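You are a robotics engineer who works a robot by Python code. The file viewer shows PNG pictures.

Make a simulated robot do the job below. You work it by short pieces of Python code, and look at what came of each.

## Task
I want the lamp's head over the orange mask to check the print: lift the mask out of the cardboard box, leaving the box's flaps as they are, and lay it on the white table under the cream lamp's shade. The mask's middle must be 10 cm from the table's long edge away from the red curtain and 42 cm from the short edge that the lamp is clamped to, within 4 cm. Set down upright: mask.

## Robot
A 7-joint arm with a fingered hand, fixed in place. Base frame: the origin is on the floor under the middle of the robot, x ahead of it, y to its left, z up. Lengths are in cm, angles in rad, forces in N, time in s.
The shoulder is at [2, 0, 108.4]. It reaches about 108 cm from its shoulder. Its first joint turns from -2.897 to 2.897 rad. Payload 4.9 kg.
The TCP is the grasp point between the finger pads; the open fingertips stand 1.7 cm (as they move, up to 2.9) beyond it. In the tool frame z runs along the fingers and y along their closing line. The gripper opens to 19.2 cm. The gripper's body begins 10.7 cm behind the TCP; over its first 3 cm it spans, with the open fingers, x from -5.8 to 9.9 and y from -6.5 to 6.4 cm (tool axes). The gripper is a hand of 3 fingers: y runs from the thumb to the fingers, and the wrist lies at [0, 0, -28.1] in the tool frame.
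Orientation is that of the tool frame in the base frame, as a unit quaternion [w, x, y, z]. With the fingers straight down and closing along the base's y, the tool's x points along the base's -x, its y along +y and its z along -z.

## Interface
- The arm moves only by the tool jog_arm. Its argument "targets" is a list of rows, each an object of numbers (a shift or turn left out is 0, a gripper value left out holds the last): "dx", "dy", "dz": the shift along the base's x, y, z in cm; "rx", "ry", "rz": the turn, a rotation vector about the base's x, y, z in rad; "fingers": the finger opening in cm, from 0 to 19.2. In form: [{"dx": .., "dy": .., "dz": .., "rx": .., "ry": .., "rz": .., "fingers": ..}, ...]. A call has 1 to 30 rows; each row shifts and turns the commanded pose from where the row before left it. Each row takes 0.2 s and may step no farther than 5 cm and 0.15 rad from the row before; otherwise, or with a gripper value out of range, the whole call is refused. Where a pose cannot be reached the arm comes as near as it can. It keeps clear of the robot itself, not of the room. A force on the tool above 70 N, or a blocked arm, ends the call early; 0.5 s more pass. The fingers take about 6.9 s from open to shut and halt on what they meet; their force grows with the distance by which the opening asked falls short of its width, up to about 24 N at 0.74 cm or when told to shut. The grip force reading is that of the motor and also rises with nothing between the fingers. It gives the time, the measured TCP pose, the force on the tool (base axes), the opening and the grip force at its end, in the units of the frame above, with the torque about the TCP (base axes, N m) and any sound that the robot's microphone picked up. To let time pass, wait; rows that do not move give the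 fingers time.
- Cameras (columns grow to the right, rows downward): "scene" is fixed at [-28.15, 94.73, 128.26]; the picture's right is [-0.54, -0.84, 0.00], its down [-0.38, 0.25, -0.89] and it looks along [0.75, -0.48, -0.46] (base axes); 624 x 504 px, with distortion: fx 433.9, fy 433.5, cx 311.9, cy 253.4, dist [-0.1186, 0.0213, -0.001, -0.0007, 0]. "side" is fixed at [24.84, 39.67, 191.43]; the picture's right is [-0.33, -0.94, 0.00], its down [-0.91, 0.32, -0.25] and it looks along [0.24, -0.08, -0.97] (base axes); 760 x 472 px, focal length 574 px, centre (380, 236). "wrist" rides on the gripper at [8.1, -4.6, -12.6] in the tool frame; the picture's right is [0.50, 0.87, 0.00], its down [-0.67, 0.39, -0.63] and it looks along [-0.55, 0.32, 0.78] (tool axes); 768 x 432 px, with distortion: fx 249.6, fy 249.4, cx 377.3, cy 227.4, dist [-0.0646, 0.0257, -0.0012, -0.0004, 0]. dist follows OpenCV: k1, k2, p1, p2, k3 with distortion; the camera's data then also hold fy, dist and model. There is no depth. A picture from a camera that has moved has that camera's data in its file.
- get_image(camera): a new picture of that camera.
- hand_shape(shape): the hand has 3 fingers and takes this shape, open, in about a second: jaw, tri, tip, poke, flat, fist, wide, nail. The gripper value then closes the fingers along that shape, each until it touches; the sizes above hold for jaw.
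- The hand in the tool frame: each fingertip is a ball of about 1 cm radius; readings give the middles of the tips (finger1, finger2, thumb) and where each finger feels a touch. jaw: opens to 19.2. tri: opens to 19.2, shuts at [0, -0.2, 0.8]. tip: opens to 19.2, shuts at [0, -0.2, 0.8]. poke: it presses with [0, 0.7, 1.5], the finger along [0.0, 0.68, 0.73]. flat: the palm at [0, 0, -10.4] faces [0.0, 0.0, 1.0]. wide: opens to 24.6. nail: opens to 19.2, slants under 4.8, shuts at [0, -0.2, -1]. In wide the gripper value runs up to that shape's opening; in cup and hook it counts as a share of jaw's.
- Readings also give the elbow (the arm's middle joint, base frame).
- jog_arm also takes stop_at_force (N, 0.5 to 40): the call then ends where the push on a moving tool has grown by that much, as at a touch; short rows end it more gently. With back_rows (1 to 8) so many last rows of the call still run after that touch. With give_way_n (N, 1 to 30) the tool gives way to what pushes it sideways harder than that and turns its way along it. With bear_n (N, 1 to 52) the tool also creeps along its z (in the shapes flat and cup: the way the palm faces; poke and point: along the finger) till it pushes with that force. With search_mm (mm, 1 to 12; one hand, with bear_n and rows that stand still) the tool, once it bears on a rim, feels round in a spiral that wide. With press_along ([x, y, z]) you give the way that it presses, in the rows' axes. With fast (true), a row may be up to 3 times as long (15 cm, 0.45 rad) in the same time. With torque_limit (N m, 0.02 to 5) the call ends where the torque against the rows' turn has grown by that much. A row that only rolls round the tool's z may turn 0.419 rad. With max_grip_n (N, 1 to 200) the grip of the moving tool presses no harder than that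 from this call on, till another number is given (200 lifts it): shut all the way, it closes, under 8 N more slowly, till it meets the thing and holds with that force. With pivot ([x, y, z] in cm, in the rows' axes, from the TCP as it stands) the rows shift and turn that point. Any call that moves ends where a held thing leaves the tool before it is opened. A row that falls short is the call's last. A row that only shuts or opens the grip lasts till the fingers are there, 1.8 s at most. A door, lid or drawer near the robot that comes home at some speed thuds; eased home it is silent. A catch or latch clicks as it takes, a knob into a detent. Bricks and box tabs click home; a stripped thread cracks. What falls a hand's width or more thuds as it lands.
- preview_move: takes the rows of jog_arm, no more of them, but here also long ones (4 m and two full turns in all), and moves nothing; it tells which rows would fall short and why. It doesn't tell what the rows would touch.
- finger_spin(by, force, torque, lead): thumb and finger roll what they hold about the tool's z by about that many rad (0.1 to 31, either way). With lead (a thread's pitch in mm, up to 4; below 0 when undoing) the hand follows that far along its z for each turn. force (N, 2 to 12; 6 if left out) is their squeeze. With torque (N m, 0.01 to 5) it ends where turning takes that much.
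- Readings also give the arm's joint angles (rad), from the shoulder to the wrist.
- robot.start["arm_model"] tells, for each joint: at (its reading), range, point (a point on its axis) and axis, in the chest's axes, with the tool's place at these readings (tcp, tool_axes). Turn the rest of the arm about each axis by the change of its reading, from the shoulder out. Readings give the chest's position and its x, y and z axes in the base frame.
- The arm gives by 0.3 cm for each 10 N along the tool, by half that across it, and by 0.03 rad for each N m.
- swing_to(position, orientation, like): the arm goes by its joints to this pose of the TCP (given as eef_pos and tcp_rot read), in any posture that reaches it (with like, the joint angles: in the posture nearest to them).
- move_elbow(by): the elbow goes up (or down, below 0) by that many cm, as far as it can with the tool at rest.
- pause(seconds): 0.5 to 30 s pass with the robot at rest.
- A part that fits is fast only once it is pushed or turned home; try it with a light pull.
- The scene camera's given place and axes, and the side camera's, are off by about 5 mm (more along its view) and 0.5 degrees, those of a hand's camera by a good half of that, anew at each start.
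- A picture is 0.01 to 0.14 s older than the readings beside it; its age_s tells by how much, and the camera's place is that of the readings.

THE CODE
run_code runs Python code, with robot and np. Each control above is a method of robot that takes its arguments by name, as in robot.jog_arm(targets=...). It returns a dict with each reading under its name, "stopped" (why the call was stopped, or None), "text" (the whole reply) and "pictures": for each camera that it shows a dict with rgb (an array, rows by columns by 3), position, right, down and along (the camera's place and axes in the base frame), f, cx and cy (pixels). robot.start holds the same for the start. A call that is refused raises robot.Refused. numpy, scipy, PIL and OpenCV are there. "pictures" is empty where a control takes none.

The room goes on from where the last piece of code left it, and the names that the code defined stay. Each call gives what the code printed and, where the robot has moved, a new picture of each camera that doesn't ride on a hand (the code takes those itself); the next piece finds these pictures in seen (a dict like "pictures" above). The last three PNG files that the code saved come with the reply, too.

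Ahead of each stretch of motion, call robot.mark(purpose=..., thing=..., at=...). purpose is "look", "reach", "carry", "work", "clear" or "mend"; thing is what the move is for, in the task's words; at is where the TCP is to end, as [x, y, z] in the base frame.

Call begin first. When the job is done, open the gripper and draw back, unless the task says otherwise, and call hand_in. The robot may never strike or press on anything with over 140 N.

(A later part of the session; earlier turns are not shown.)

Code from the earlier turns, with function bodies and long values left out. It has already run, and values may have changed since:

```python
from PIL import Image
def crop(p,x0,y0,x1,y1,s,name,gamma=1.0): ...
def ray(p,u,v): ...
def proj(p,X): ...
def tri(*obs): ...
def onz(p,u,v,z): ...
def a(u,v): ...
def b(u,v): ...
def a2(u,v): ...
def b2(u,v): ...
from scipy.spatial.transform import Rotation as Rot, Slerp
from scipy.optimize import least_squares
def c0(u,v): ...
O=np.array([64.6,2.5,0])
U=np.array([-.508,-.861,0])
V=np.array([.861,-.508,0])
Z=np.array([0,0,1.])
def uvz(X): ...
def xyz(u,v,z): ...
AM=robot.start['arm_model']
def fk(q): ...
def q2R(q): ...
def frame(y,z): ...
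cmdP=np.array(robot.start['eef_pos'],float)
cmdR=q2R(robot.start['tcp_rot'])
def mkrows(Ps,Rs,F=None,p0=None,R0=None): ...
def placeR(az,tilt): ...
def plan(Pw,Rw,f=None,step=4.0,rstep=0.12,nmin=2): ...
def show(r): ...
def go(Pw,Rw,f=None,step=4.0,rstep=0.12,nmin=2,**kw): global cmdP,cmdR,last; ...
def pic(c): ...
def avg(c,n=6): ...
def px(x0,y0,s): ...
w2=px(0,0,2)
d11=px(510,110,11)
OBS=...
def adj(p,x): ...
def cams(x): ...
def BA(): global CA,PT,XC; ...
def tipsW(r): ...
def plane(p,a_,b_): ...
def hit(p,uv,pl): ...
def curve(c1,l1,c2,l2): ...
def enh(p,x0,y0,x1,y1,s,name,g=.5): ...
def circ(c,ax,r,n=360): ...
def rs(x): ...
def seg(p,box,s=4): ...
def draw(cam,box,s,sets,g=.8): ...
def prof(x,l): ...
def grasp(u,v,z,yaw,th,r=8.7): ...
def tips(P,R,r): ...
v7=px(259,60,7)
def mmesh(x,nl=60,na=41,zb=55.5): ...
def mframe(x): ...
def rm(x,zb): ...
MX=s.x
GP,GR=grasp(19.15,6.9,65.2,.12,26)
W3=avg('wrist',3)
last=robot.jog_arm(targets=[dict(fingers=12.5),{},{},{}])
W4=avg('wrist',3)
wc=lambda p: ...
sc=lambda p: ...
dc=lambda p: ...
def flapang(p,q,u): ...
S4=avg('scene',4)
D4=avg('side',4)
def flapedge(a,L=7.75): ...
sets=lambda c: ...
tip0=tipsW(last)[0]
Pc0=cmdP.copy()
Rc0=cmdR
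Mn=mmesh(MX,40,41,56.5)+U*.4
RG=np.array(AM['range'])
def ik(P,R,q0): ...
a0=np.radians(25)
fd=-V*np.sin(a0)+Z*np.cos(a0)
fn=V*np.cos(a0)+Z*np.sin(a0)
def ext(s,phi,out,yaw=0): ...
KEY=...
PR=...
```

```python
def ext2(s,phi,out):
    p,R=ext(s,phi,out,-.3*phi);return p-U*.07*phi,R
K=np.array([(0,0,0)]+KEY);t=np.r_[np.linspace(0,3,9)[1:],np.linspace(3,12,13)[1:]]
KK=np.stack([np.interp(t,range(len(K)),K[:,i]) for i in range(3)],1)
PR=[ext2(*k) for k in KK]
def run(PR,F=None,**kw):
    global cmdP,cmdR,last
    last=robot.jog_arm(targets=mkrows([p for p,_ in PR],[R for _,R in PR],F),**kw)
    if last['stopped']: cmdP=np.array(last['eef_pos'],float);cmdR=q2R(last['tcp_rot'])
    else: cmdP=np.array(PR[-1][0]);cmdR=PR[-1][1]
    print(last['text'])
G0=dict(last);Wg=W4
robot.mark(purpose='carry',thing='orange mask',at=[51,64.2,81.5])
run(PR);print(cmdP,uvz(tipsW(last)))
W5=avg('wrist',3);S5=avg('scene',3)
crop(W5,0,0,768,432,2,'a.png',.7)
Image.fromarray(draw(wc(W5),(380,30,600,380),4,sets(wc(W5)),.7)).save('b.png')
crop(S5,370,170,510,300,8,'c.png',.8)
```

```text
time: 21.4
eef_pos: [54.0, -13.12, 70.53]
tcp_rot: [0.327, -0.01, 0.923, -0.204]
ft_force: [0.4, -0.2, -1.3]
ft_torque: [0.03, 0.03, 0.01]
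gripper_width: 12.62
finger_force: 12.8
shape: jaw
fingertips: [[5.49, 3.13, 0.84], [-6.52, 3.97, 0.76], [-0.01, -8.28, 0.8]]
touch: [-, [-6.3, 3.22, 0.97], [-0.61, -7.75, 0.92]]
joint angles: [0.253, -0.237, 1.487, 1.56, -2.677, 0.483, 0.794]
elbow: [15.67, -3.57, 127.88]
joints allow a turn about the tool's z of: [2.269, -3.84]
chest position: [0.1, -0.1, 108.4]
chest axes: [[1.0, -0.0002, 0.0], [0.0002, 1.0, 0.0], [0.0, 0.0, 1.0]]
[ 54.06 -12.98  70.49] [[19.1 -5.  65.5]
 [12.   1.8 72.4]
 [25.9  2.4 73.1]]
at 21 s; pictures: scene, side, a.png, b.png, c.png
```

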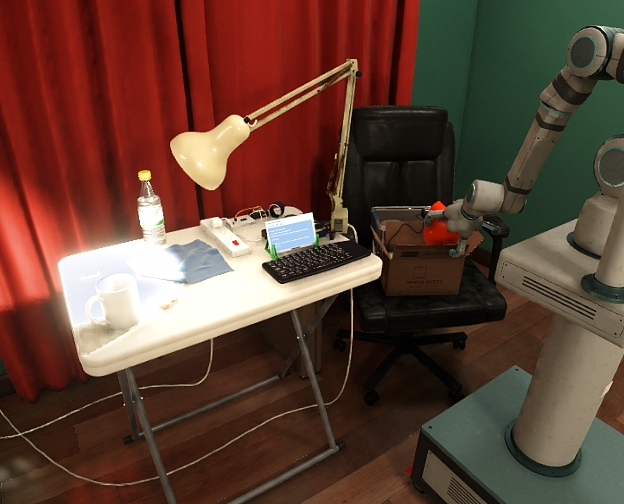

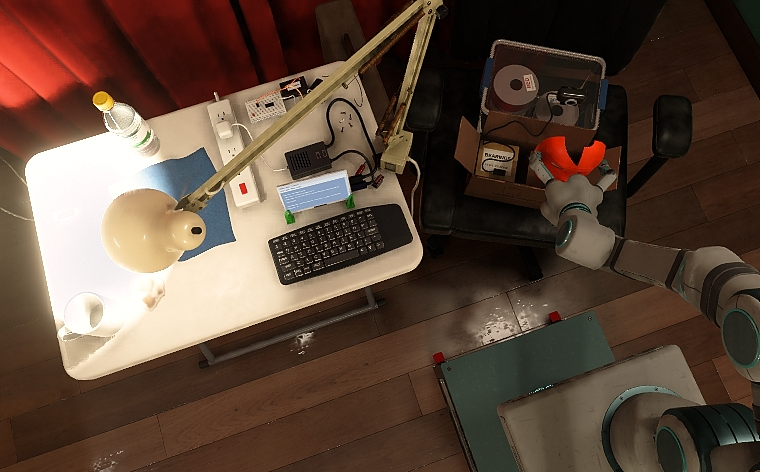

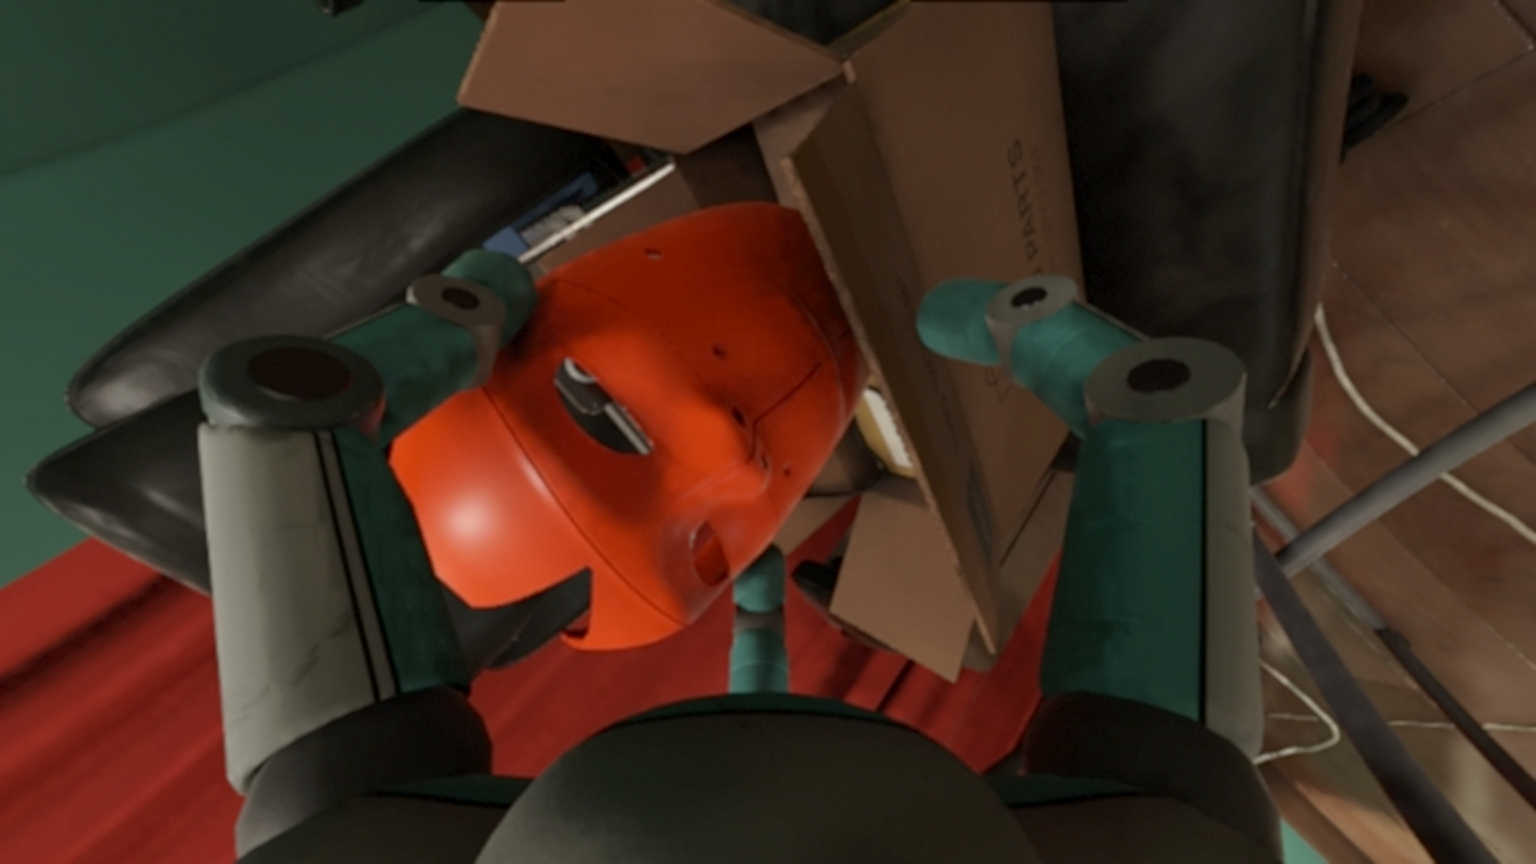

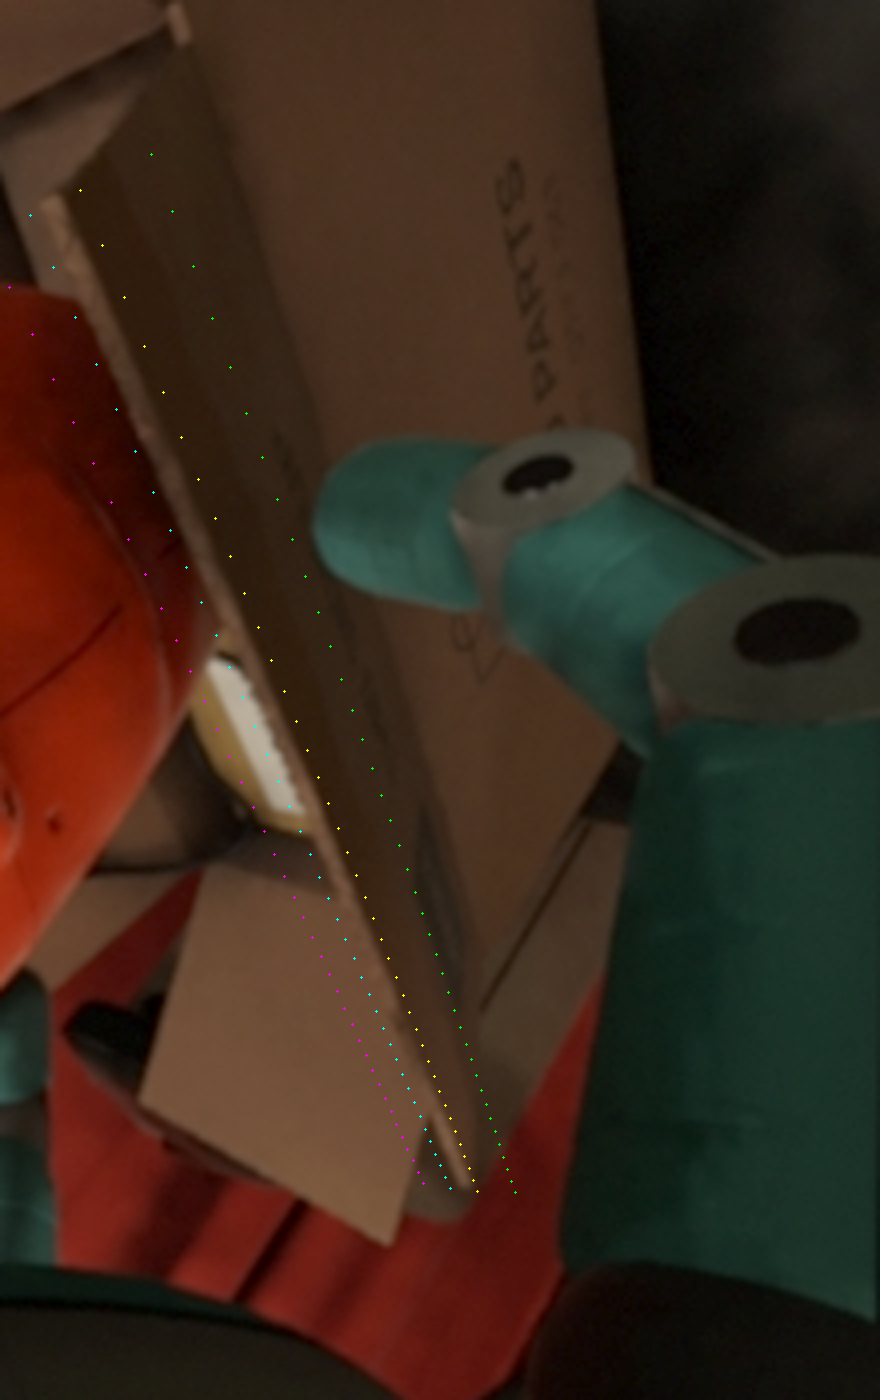

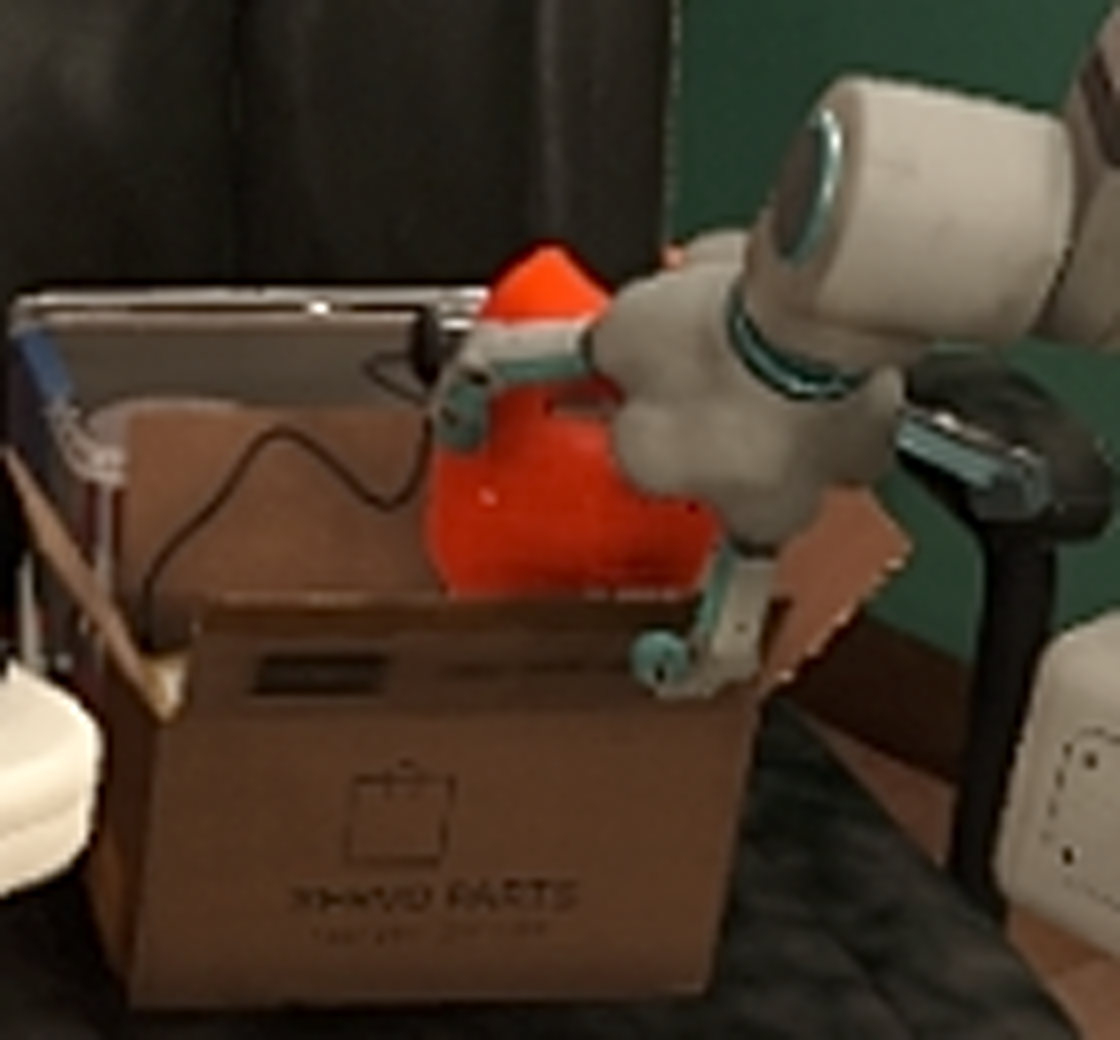

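```python
W3c=wc(W3)
FE={}
for n,(q2,q3) in dict(rhole=((630,208),(667,266)),dot=((740,394),(722,377)),seam=((950,460),(828,392)),eRo=((448,388),(566,377)),eRi=((598,568),(645,473)),eLi=((688,735),(696,543)),notch=((470,766),(577,583))).items():
    o=[(CA['W2'],*v7(*q2)),(W3c,*w2(*q3))]
    if n in OBS: o+=[(CA[c],*uv) for c,uv in OBS[n].items() if c!='W2']
    if n=='seam': o+=[(CA['D'],*d11(525,770))]
    X,e=tri(*o);oo,rr=ray(W3c,*w2(*q3));FE[n]=oo+rr*((X-oo)@rr);print(n,uvz(FE[n]),e)
MC=xyz(19.1,5.6,64)
def pnp(cam,obs,x0=None,extra=[]):
    def f(x):
        R=Rot.from_rotvec(x[3:])
        return np.concatenate([proj(c,R.apply(FE[n]-MC)+x[:3])[0]-q for c,ob in [(cam,obs)]+extra for n,q in ob.items()])
    Rh=q2R(last['tcp_rot'])*q2R(G0['tcp_rot']).inv()
    x0=np.r_[np.array(last['eef_pos'])+Rh.apply(MC-np.array(G0['eef_pos'])),Rh.as_rotvec()]
    s=least_squares(f,x0);R=Rot.from_rotvec(s.x[3:]);w=np.degrees((Rh.inv()*R).as_rotvec())
    print('centre',s.x[:3],'rot in hand (U,V,Z)',(w@U).round(1),(w@V).round(1),w[2].round(1),'tilt',np.degrees(np.arccos(R.apply(Z)[2])).round(1),'rms',np.sqrt(np.mean(s.fun**2)).round(2))
    return s.x[:3],R
ob5={n:w2(*q) for n,q in dict(rhole=(653,253),dot=(718,351),seam=(821,363),eRo=(567,357),eRi=(655,451),eLi=(707,520),notch=(590,568)).items()}
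mc,mR=pnp(wc(W5),ob5)
M0=mmesh(MX,60,41,56.5);X=mR.apply(M0-MC)+mc;v=(X-O)@V+.9;z=X[:,2]-60.35
for ang in [23,31.5]:
    a_=np.radians(ang);s_=-v*np.sin(a_)+z*np.cos(a_);d=v*np.cos(a_)+z*np.sin(a_)
    print(ang,[(k,round(float(d[np.abs(s_-k)<.3].min()),2)) for k in range(1,12)])
```

```text
rhole [24.8  4.3 62.1] [0.03, 0.03]
dot [22.3  2.4 64.4] [0.03, 0.03]
seam [19.6  0.8 62.2] [0.2, 0.1, 0.29]
eRo [24.2  5.6 66.4] [0.16, 0.15, 0.01, 0.31]
eRi [21.4  4.1 67.3] [0.05, 0.02, 0.07, 0.05]
eLi [18.4  3.9 67.7] [0.13, 0.09, 0.02, 0.07, 0.03, 0.18]
notch [20.2  5.5 70.4] [0.08, 0.03, 0.08, 0.06, 0.05]
centre [ 56.75 -14.69  71.24] rot in hand (U,V,Z) 7.7 0.7 2.1 tilt 27.1 rms 0.82
23 [(1, 1.44), (2, 1.56), (3, 1.74), (4, 1.94), (5, 2.16), (6, 2.41), (7, 2.6), (8, 2.87), (9, 3.13), (10, 3.43), (11, 3.74)]
31.5 [(1, 1.56), (2, 1.91), (3, 2.25), (4, 2.62), (5, 3.0), (6, 3.4), (7, 3.81), (8, 4.24), (9, 4.68), (10, 5.13), (11, 5.59)]
at 21 s; pictures: none, as the robot has not moved
```

```python
a_=np.radians(23);fd=-V*np.sin(a_)+Z*np.cos(a_);fn=V*np.cos(a_)+Z*np.sin(a_)
p0=cmdP.copy()
PR=[(p0+fd*s-fn*o,cmdR) for s,o in [(.6,.05),(1.7,.2),(2.9,.45),(3.9,.75),(4.6,1.15),(4.9,1.55),(5,1.9),(5,2.15)]]
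robot.mark(purpose='mend',thing="box's front flap",at=PR[-1][0].tolist())
run(PR);print(cmdP,uvz(tipsW(last)))
W6=avg('wrist',3);S6=avg('scene',3)
crop(W6,0,0,768,432,2,'a.png',.7)
Image.fromarray(draw(wc(W6),(380,0,600,350),4,sets(wc(W6)),.7)).save('b.png')
crop(S6,370,170,510,300,8,'c.png',.8)
```

```text
time: 23.5
eef_pos: [50.71, -11.16, 74.32]
tcp_rot: [0.327, -0.01, 0.923, -0.204]
ft_force: [0.3, 0.3, -1.0]
ft_torque: [-0.03, 0.02, -0.03]
gripper_width: 12.13
finger_force: 6.6
shape: jaw
fingertips: [[4.79, 2.74, 0.66], [-6.21, 4.08, 0.74], [-0.04, -8.19, 0.8]]
touch: [-, [-5.95, 3.45, 0.98], [-0.54, -7.82, 0.91]]
joint angles: [0.206, -0.414, 1.412, 1.805, -2.604, 0.485, 0.759]
elbow: [12.15, -2.23, 131.09]
joints allow a turn about the tool's z of: [2.269, -3.84]
chest position: [0.1, -0.1, 108.4]
chest axes: [[1.0, -0.0002, 0.0], [0.0002, 1.0, 0.0], [0.0, 0.0, 1.0]]
[ 50.68 -10.98  74.25] [[19.  -8.4 69.9]
 [12.1 -2.3 76. ]
 [25.7 -1.4 76.9]]
at 23 s; pictures: scene, side, a.png, b.png, c.png
```

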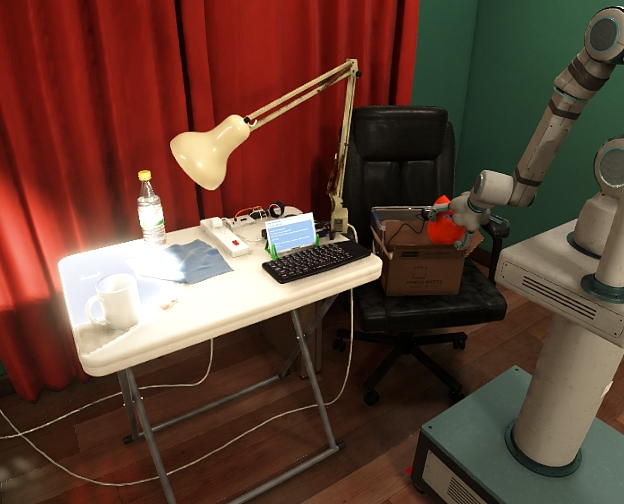

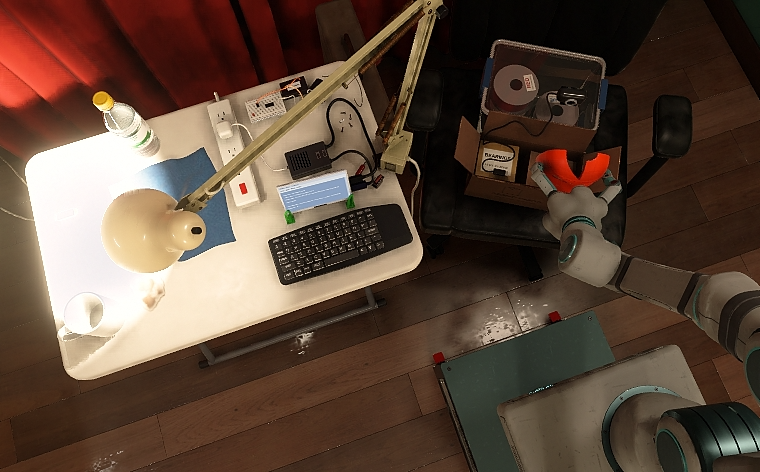

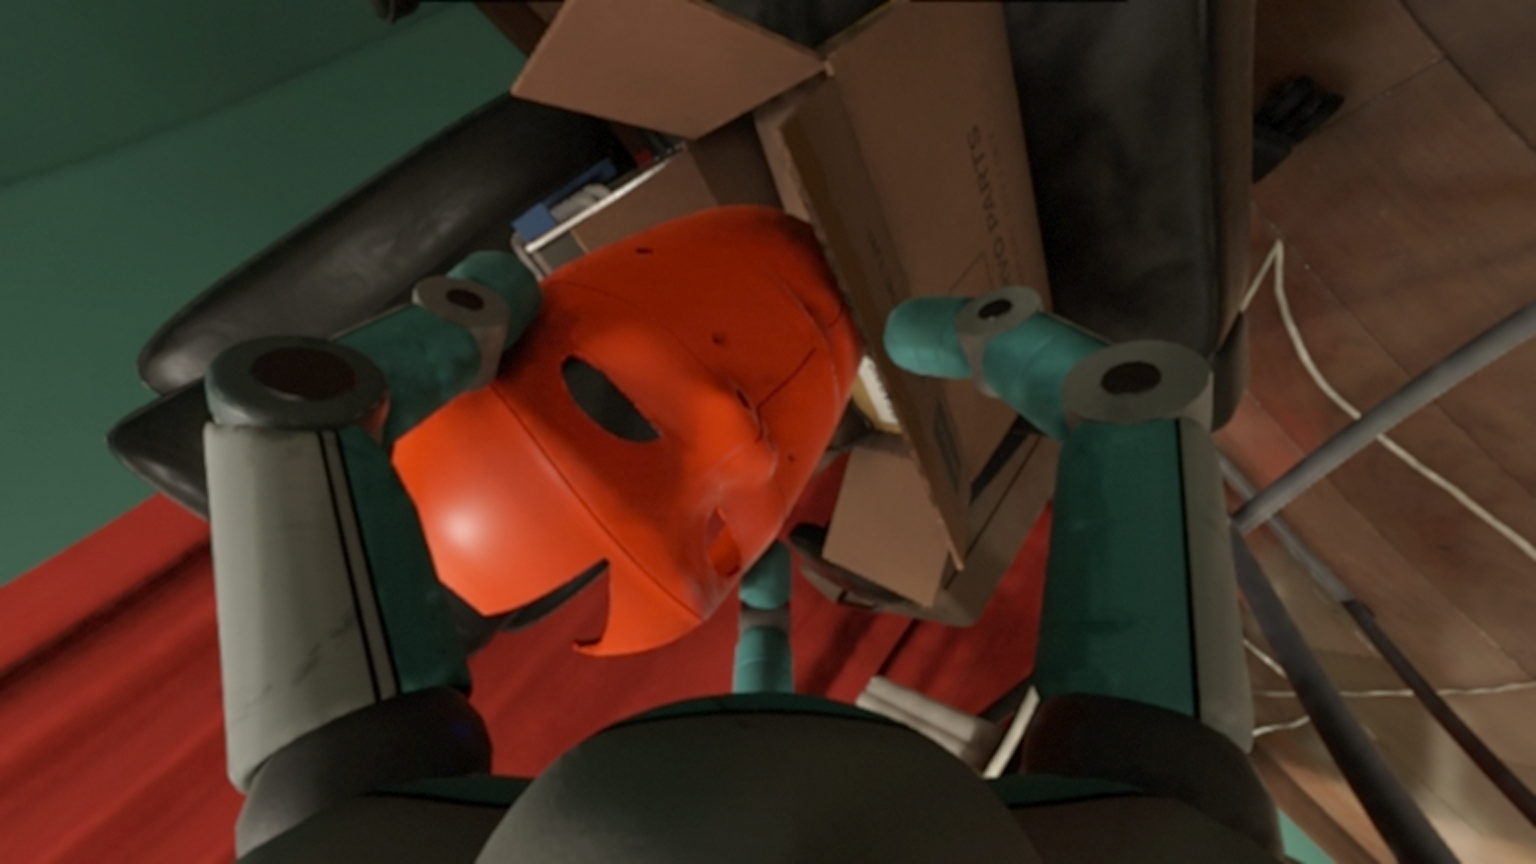

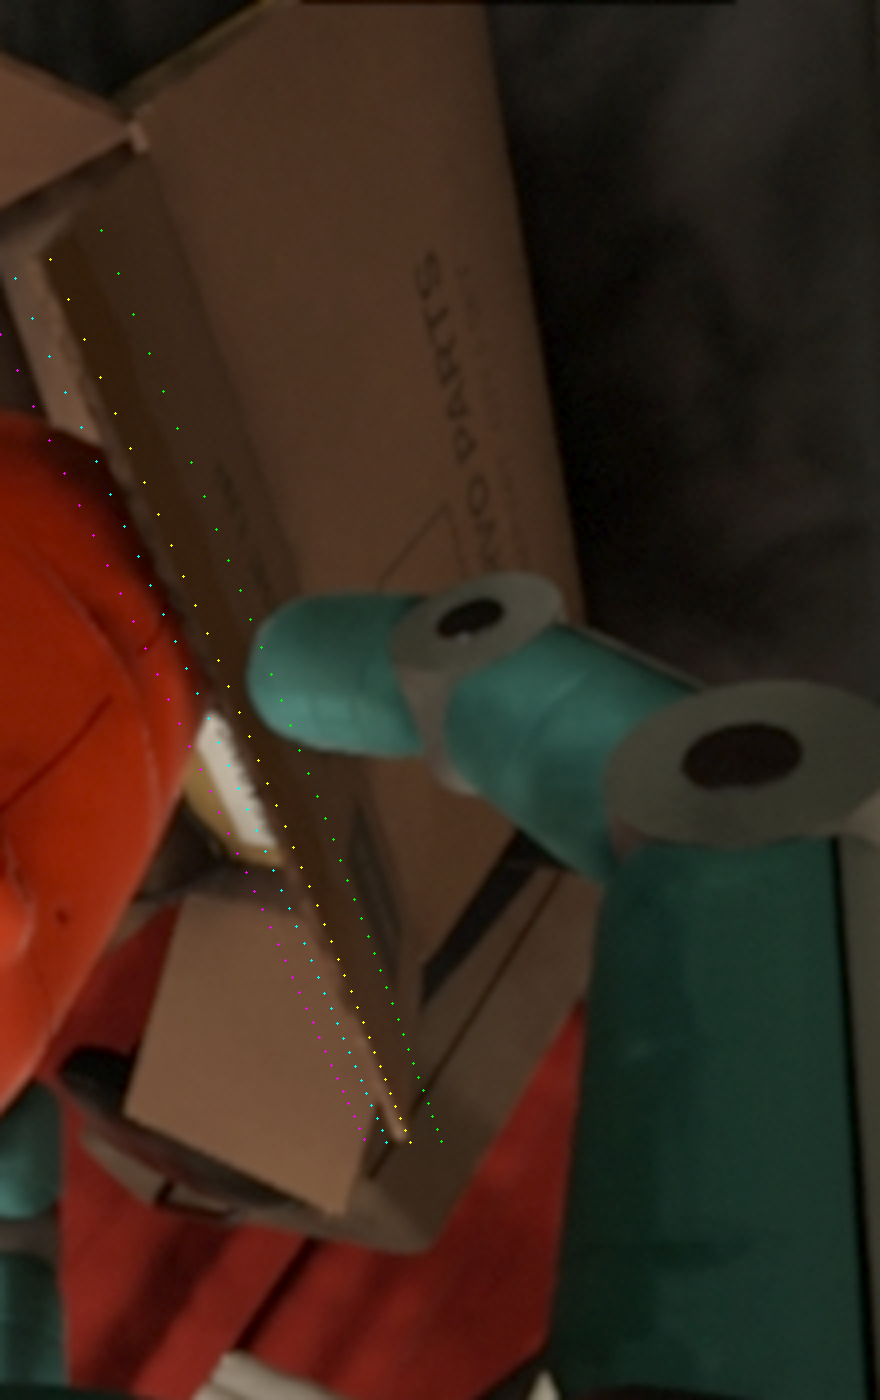

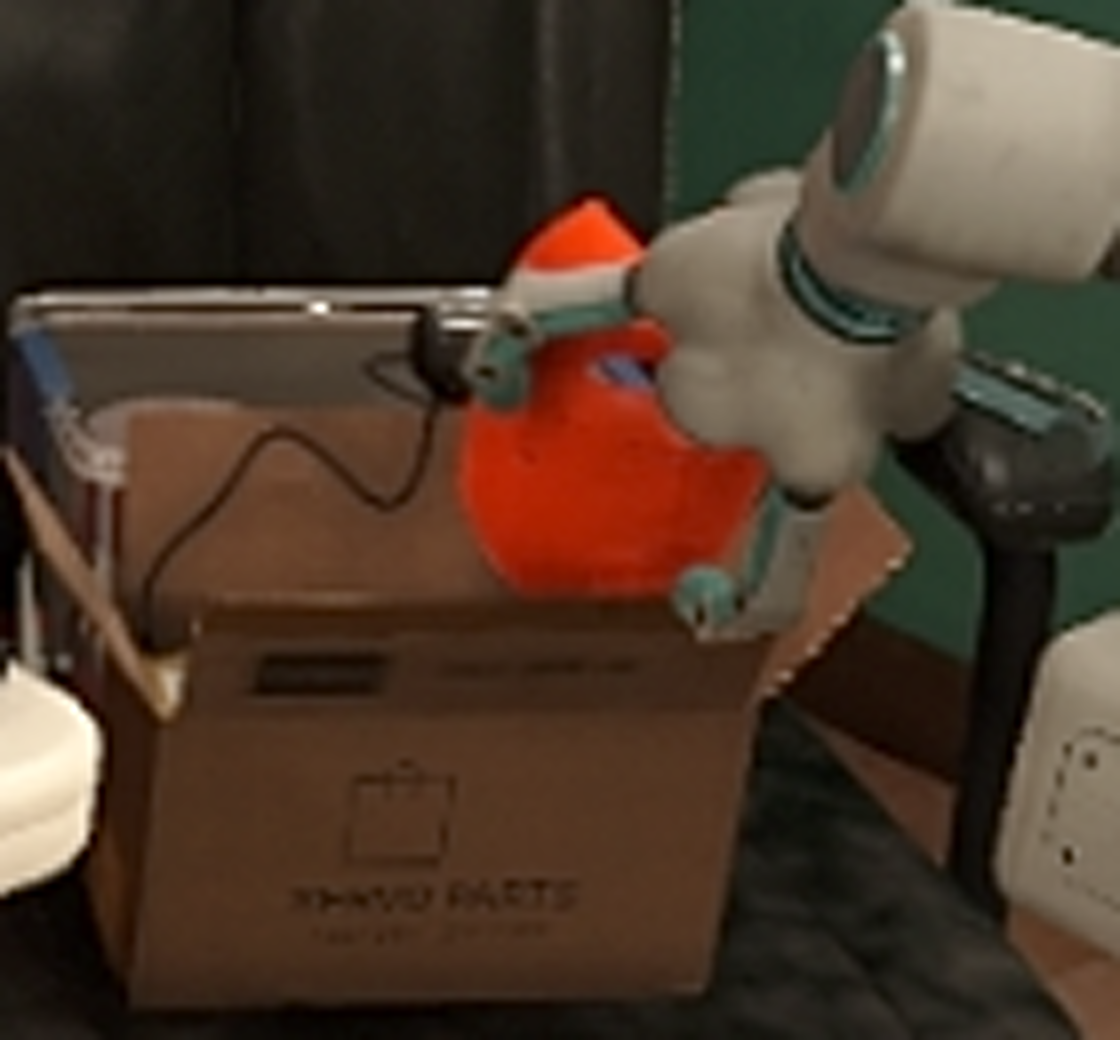

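```python
ob6={n:w2(*q) for n,q in dict(rhole=(644,251),dot=(719,339),seam=(814,349),eRo=(569,354),eRi=(663,437),eLi=(718,510),notch=(607,558)).items()}
mc5,mR5=mc,mR
mc,mR=pnp(wc(W6),ob6)
print('tips on mask now',uvz(mR.inv().apply(tipsW(last)-mc)+MC))
print('tips on mask before',uvz(mR5.inv().apply(np.array([xyz(19.1,-5,65.5),xyz(12,1.8,72.4),xyz(25.9,2.4,73.1)])-mc5)+MC))
_l=last;last=G0
ob4={n:w2(*q) for n,q in dict(rhole=(661,254),dot=(718,366),seam=(828,384),eRo=(560,368),eRi=(640,464),eLi=(695,534),notch=(572,575)).items()}
mc4,mR4=pnp(wc(Wg),ob4);print('at grasp',uvz(mR4.inv().apply(tipsW(G0)-mc4)+MC));last=_l
X=mR.apply(M0-MC)+mc;v=(X-O)@V+.9;z=X[:,2]-60.35
s_=-v*np.sin(a_)+z*np.cos(a_);d=v*np.cos(a_)+z*np.sin(a_)
print([(k,round(float(d[np.abs(s_-k)<.3].min()),2)) for k in range(7,12)],s_.min())
Xs=mR.apply(mmesh(MX,20,25,56.5)-MC)+mc
Image.fromarray(draw(sc(S6),(400,180,500,270),11,[(proj(sc(S6),Xs),(0,255,0))])).save('a.png')
Image.fromarray(draw(wc(W6),(170,70,480,350),4,[(proj(wc(W6),Xs),(0,255,0))],.6)).save('b.png')
```

```text
centre [ 53.58 -12.76  74.83] rot in hand (U,V,Z) 13.8 1.0 3.9 tilt 33.2 rms 0.68
tips on mask now [[19.5 -2.7 63.5]
 [12.5  5.7 65.4]
 [26.1  7.1 65.4]]
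tips on mask before [[19.8 -3.2 62.1]
 [12.3  5.6 65.3]
 [26.2  7.2 65.2]]
centre [ 59.48 -17.05  63.87] rot in hand (U,V,Z) -1.3 -0.6 0.8 tilt 1.5 rms 0.47
at grasp [[20.  -2.5 60.5]
 [12.5  5.5 65.3]
 [26.2  7.3 65.3]]
[(7, 0.34), (8, 0.43), (9, 0.54), (10, 0.67), (11, 0.81)] 5.177475724147298
at 23 s; pictures: a.png, b.png
```

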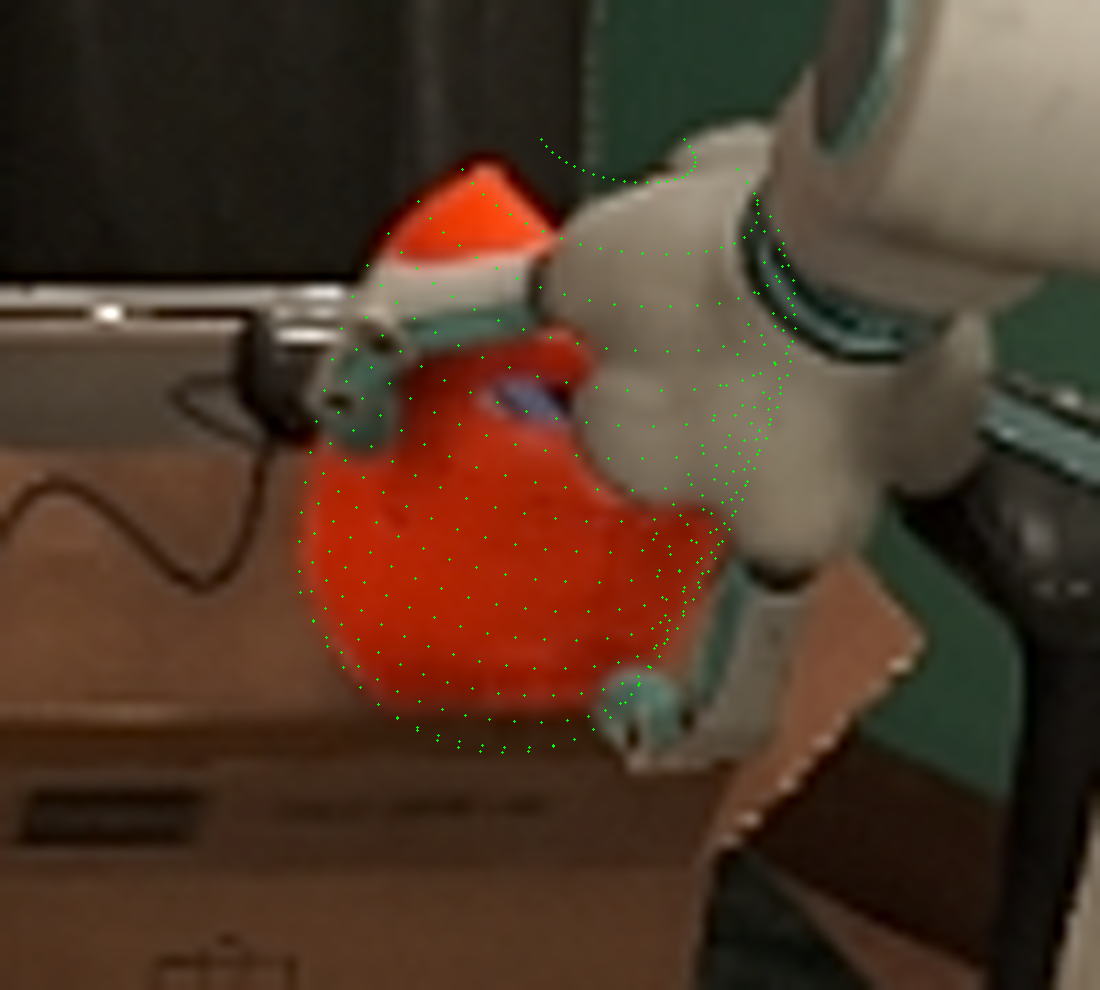

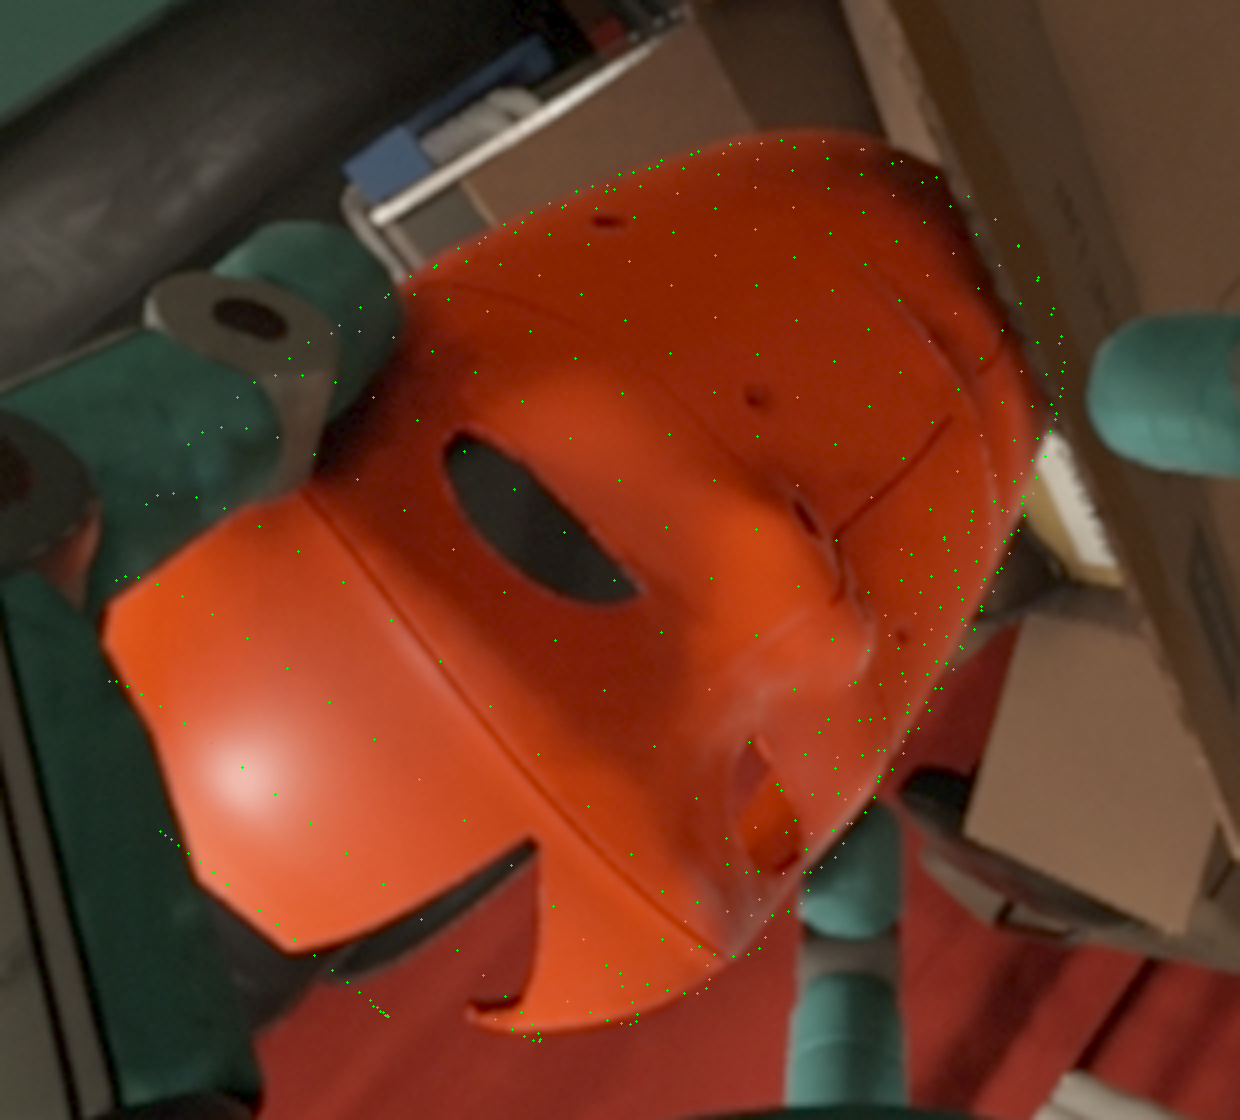

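```python
def handR(az,th):
    az=np.radians(az);th=np.radians(th);bk=np.array([np.cos(az),np.sin(az),0]);e=np.cross(bk,Z)
    tz=-Z*np.cos(th)+bk*np.sin(th);fd=-bk*np.cos(th)-Z*np.sin(th)
    return frame(.5*fd-.866*e,tz)
print(np.degrees((handR(-30.5+6.9,26)*GR.inv()).magnitude()))
Pw=[cmdP+[.3,0,4],[49.5,-6,86]];Rw=[handR(-29,41),handR(-25,26)]
Ps,Rs,_=plan(Pw,Rw,step=2,rstep=.06)
q=np.array(last['joint angles'])
for p,R in zip(Ps,Rs):
    q,e=ik(p,R,q);Xm=p+(R*cmdR.inv()).apply(X-cmdP);i=Xm[:,2].argmin();print(q,round(e,2),uvz(Xm[i]))
robot.mark(purpose='carry',thing='orange mask',at=[51,64.2,81.5])
go(Pw,Rw,f=11.9,step=2,rstep=.06)
W7=avg('wrist',3);S7=avg('scene',4);D7=avg('side',3)
crop(W7,0,0,768,432,2,'a.png',.7)
crop(S7,395,125,505,245,10,'b.png',.7)
crop(D7,480,90,660,260,6,'c.png',.7)
```

```text
0.06466414188787484
[ 0.2  -0.42  1.39  1.83 -2.57  0.47  0.73] 0.0 [17.7 -2.7 65.9]
[ 0.21 -0.44  1.35  1.86 -2.56  0.41  0.71] 0.0 [18.  -2.8 67.1]
[ 0.23 -0.47  1.28  1.91 -2.53  0.32  0.67] 0.0 [17.7 -3.1 68.9]
[ 0.22 -0.43  1.14  1.99 -2.42  0.26  0.56] 0.0 [17.3 -3.9 70.6]
[ 0.19 -0.34  0.93  2.1  -2.26  0.22  0.42] 0.0 [16.7 -5.  72.2]
[ 0.14 -0.22  0.68  2.24 -2.06  0.19  0.24] 0.0 [15.9 -6.3 73.7]
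[ 0.07 -0.07  0.36  2.4  -1.75  0.19 -0.01] 0.0 [15.1 -7.8 75.2]
[-0.    0.03  0.15  2.5  -1.43  0.2  -0.26] 0.0 [14.5 -8.9 76.2]
[-0.04  0.07  0.06  2.53 -1.25  0.21 -0.42] 0.0 [14.2 -9.4 76.7]
time: 24.2
eef_pos: [50.7, -11.24, 75.64]
tcp_rot: [0.319, -0.008, 0.927, -0.195]
ft_force: [-0.2, -0.5, 0.7]
ft_torque: [-0.02, 0.02, -0.03]
gripper_width: 11.9
finger_force: 0.0
shape: jaw
fingertips: [[6.01, 3.52, 0.73], [-6.03, 3.35, 0.69], [-0.01, -6.89, 0.8]]
joint angles: [0.222, -0.442, 1.367, 1.841, -2.587, 0.424, 0.733]
elbow: [11.0, -1.98, 132.44]
joints allow a turn about the tool's z of: [2.443, -3.84]
chest position: [0.1, -0.1, 108.4]
chest axes: [[1.0, -0.0002, 0.0], [0.0002, 1.0, 0.0], [0.0, 0.0, 1.0]]
stopped in row 2: the held thing left the tool; the commanded pose is now the measured one
at 24 s; pictures: scene, side, a.png, b.png, c.png
```

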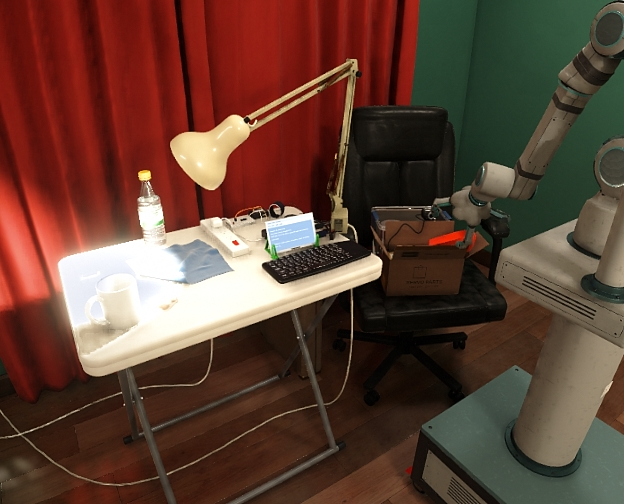

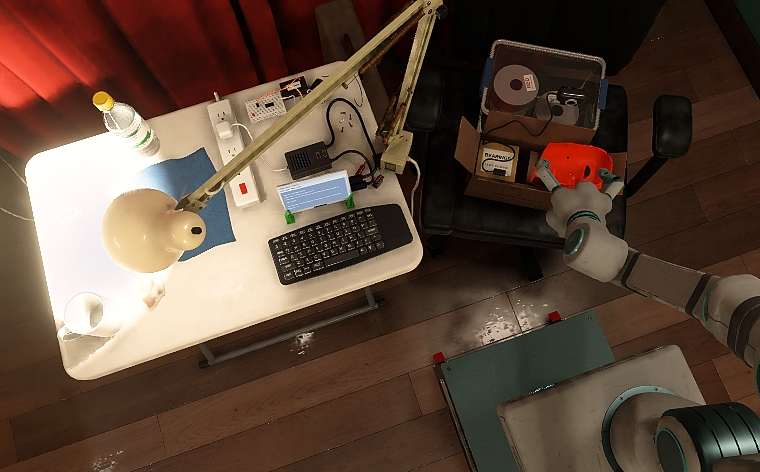

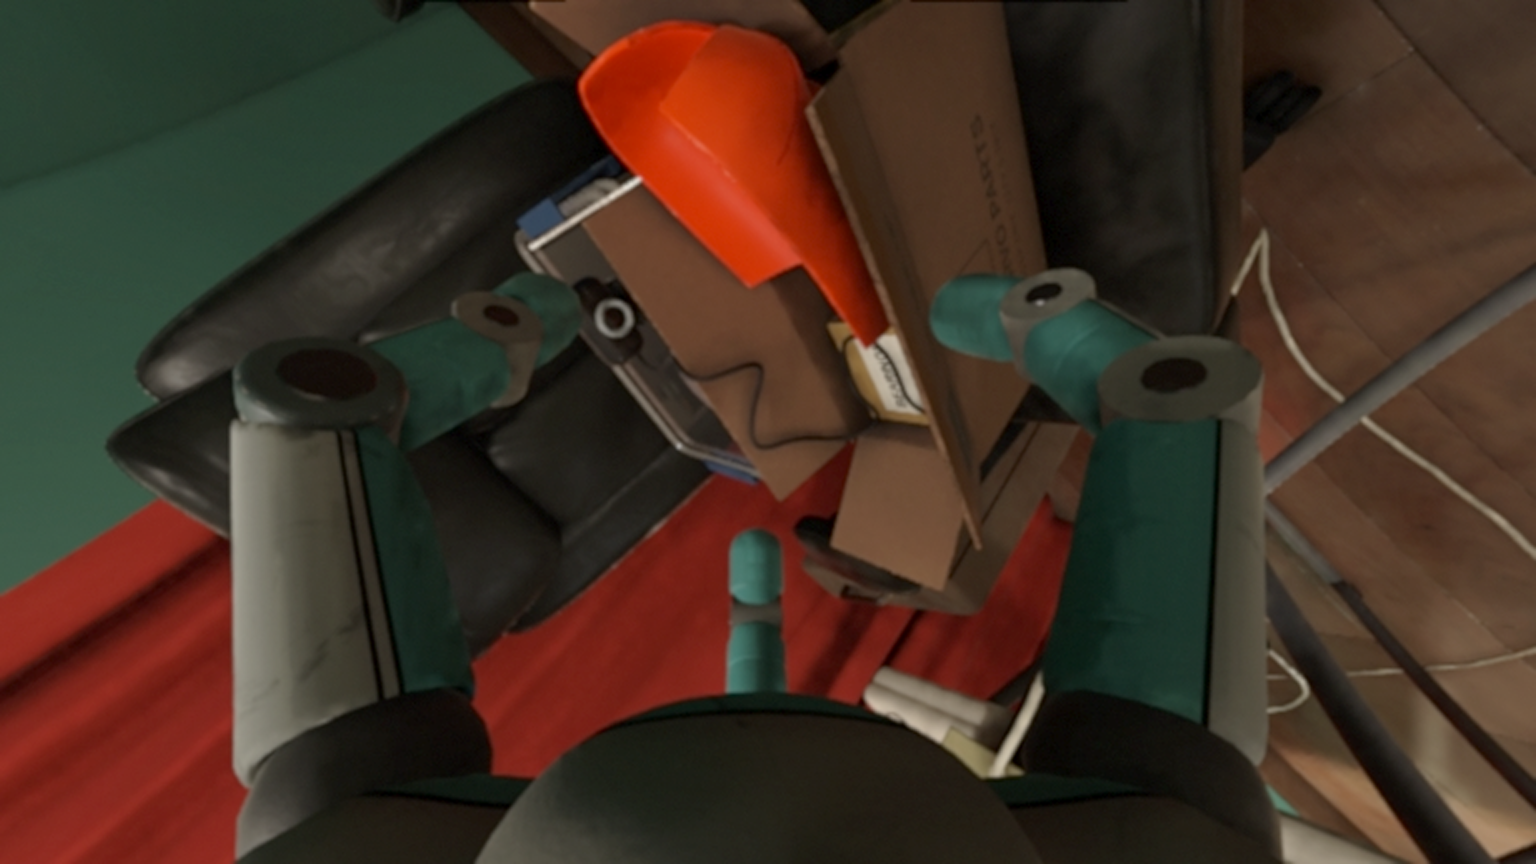

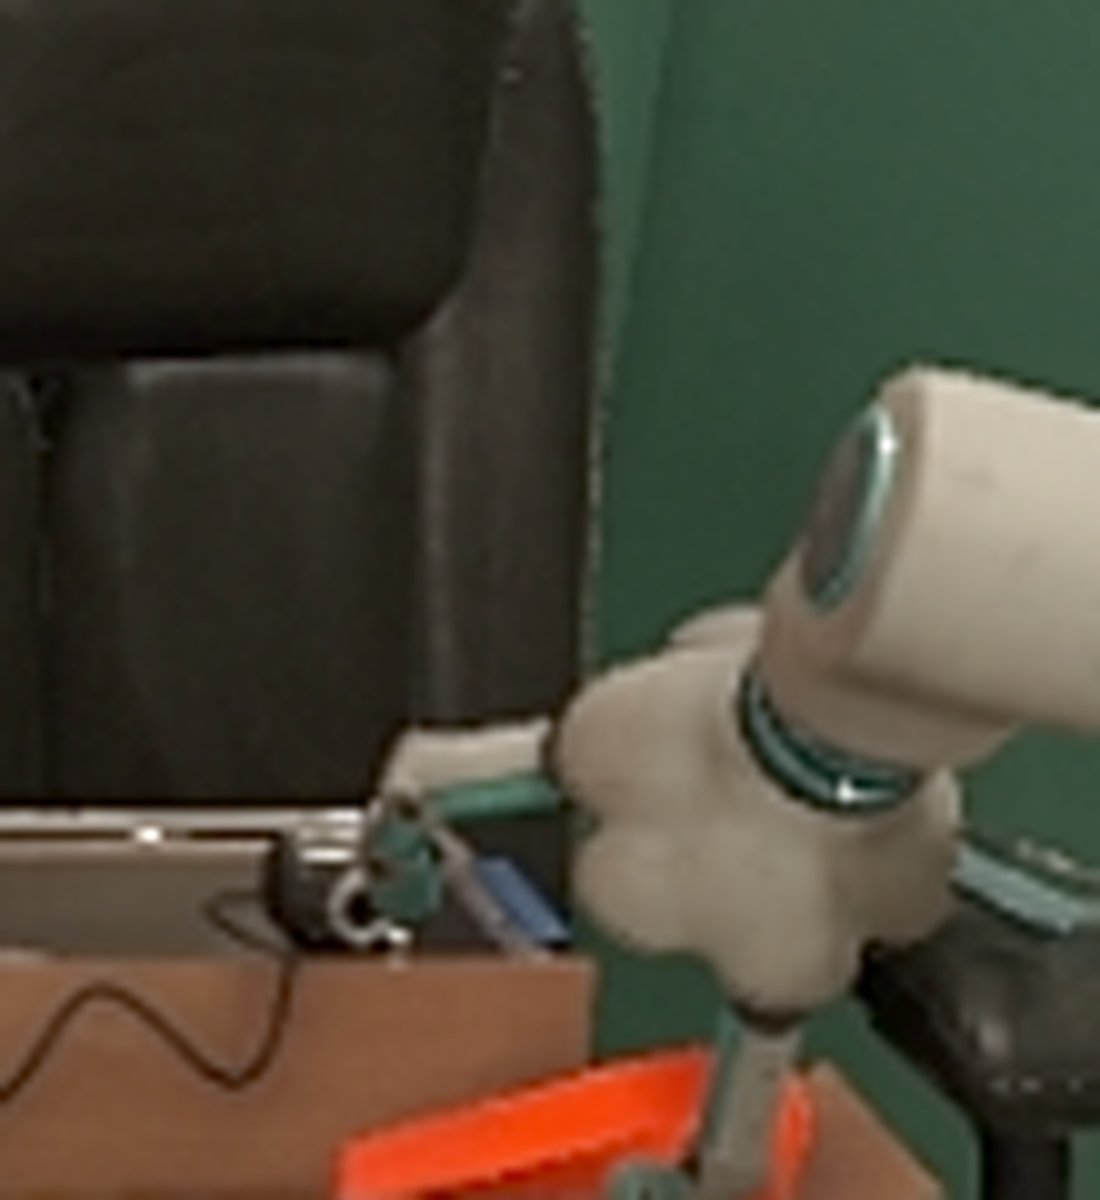

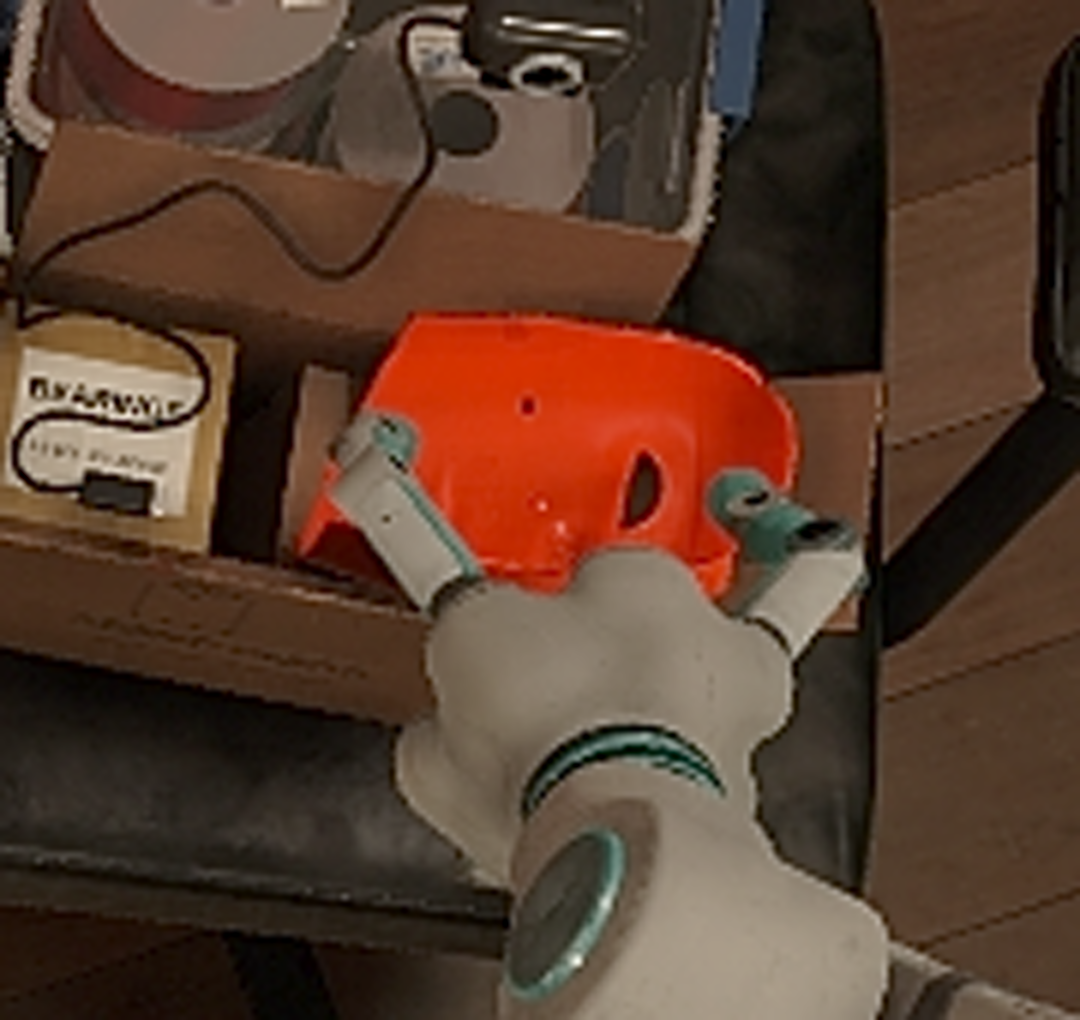

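```python
W7=avg('wrist',6);S7=avg('scene',6);D7=avg('side',6)
crop(W7,255,0,475,190,6,'a.png',.9)
crop(S7,410,205,500,270,13,'b.png',.9)
crop(D7,520,125,640,215,11,'c.png',.9)
```

```text
at 24 s; pictures: a.png, b.png, c.png
```

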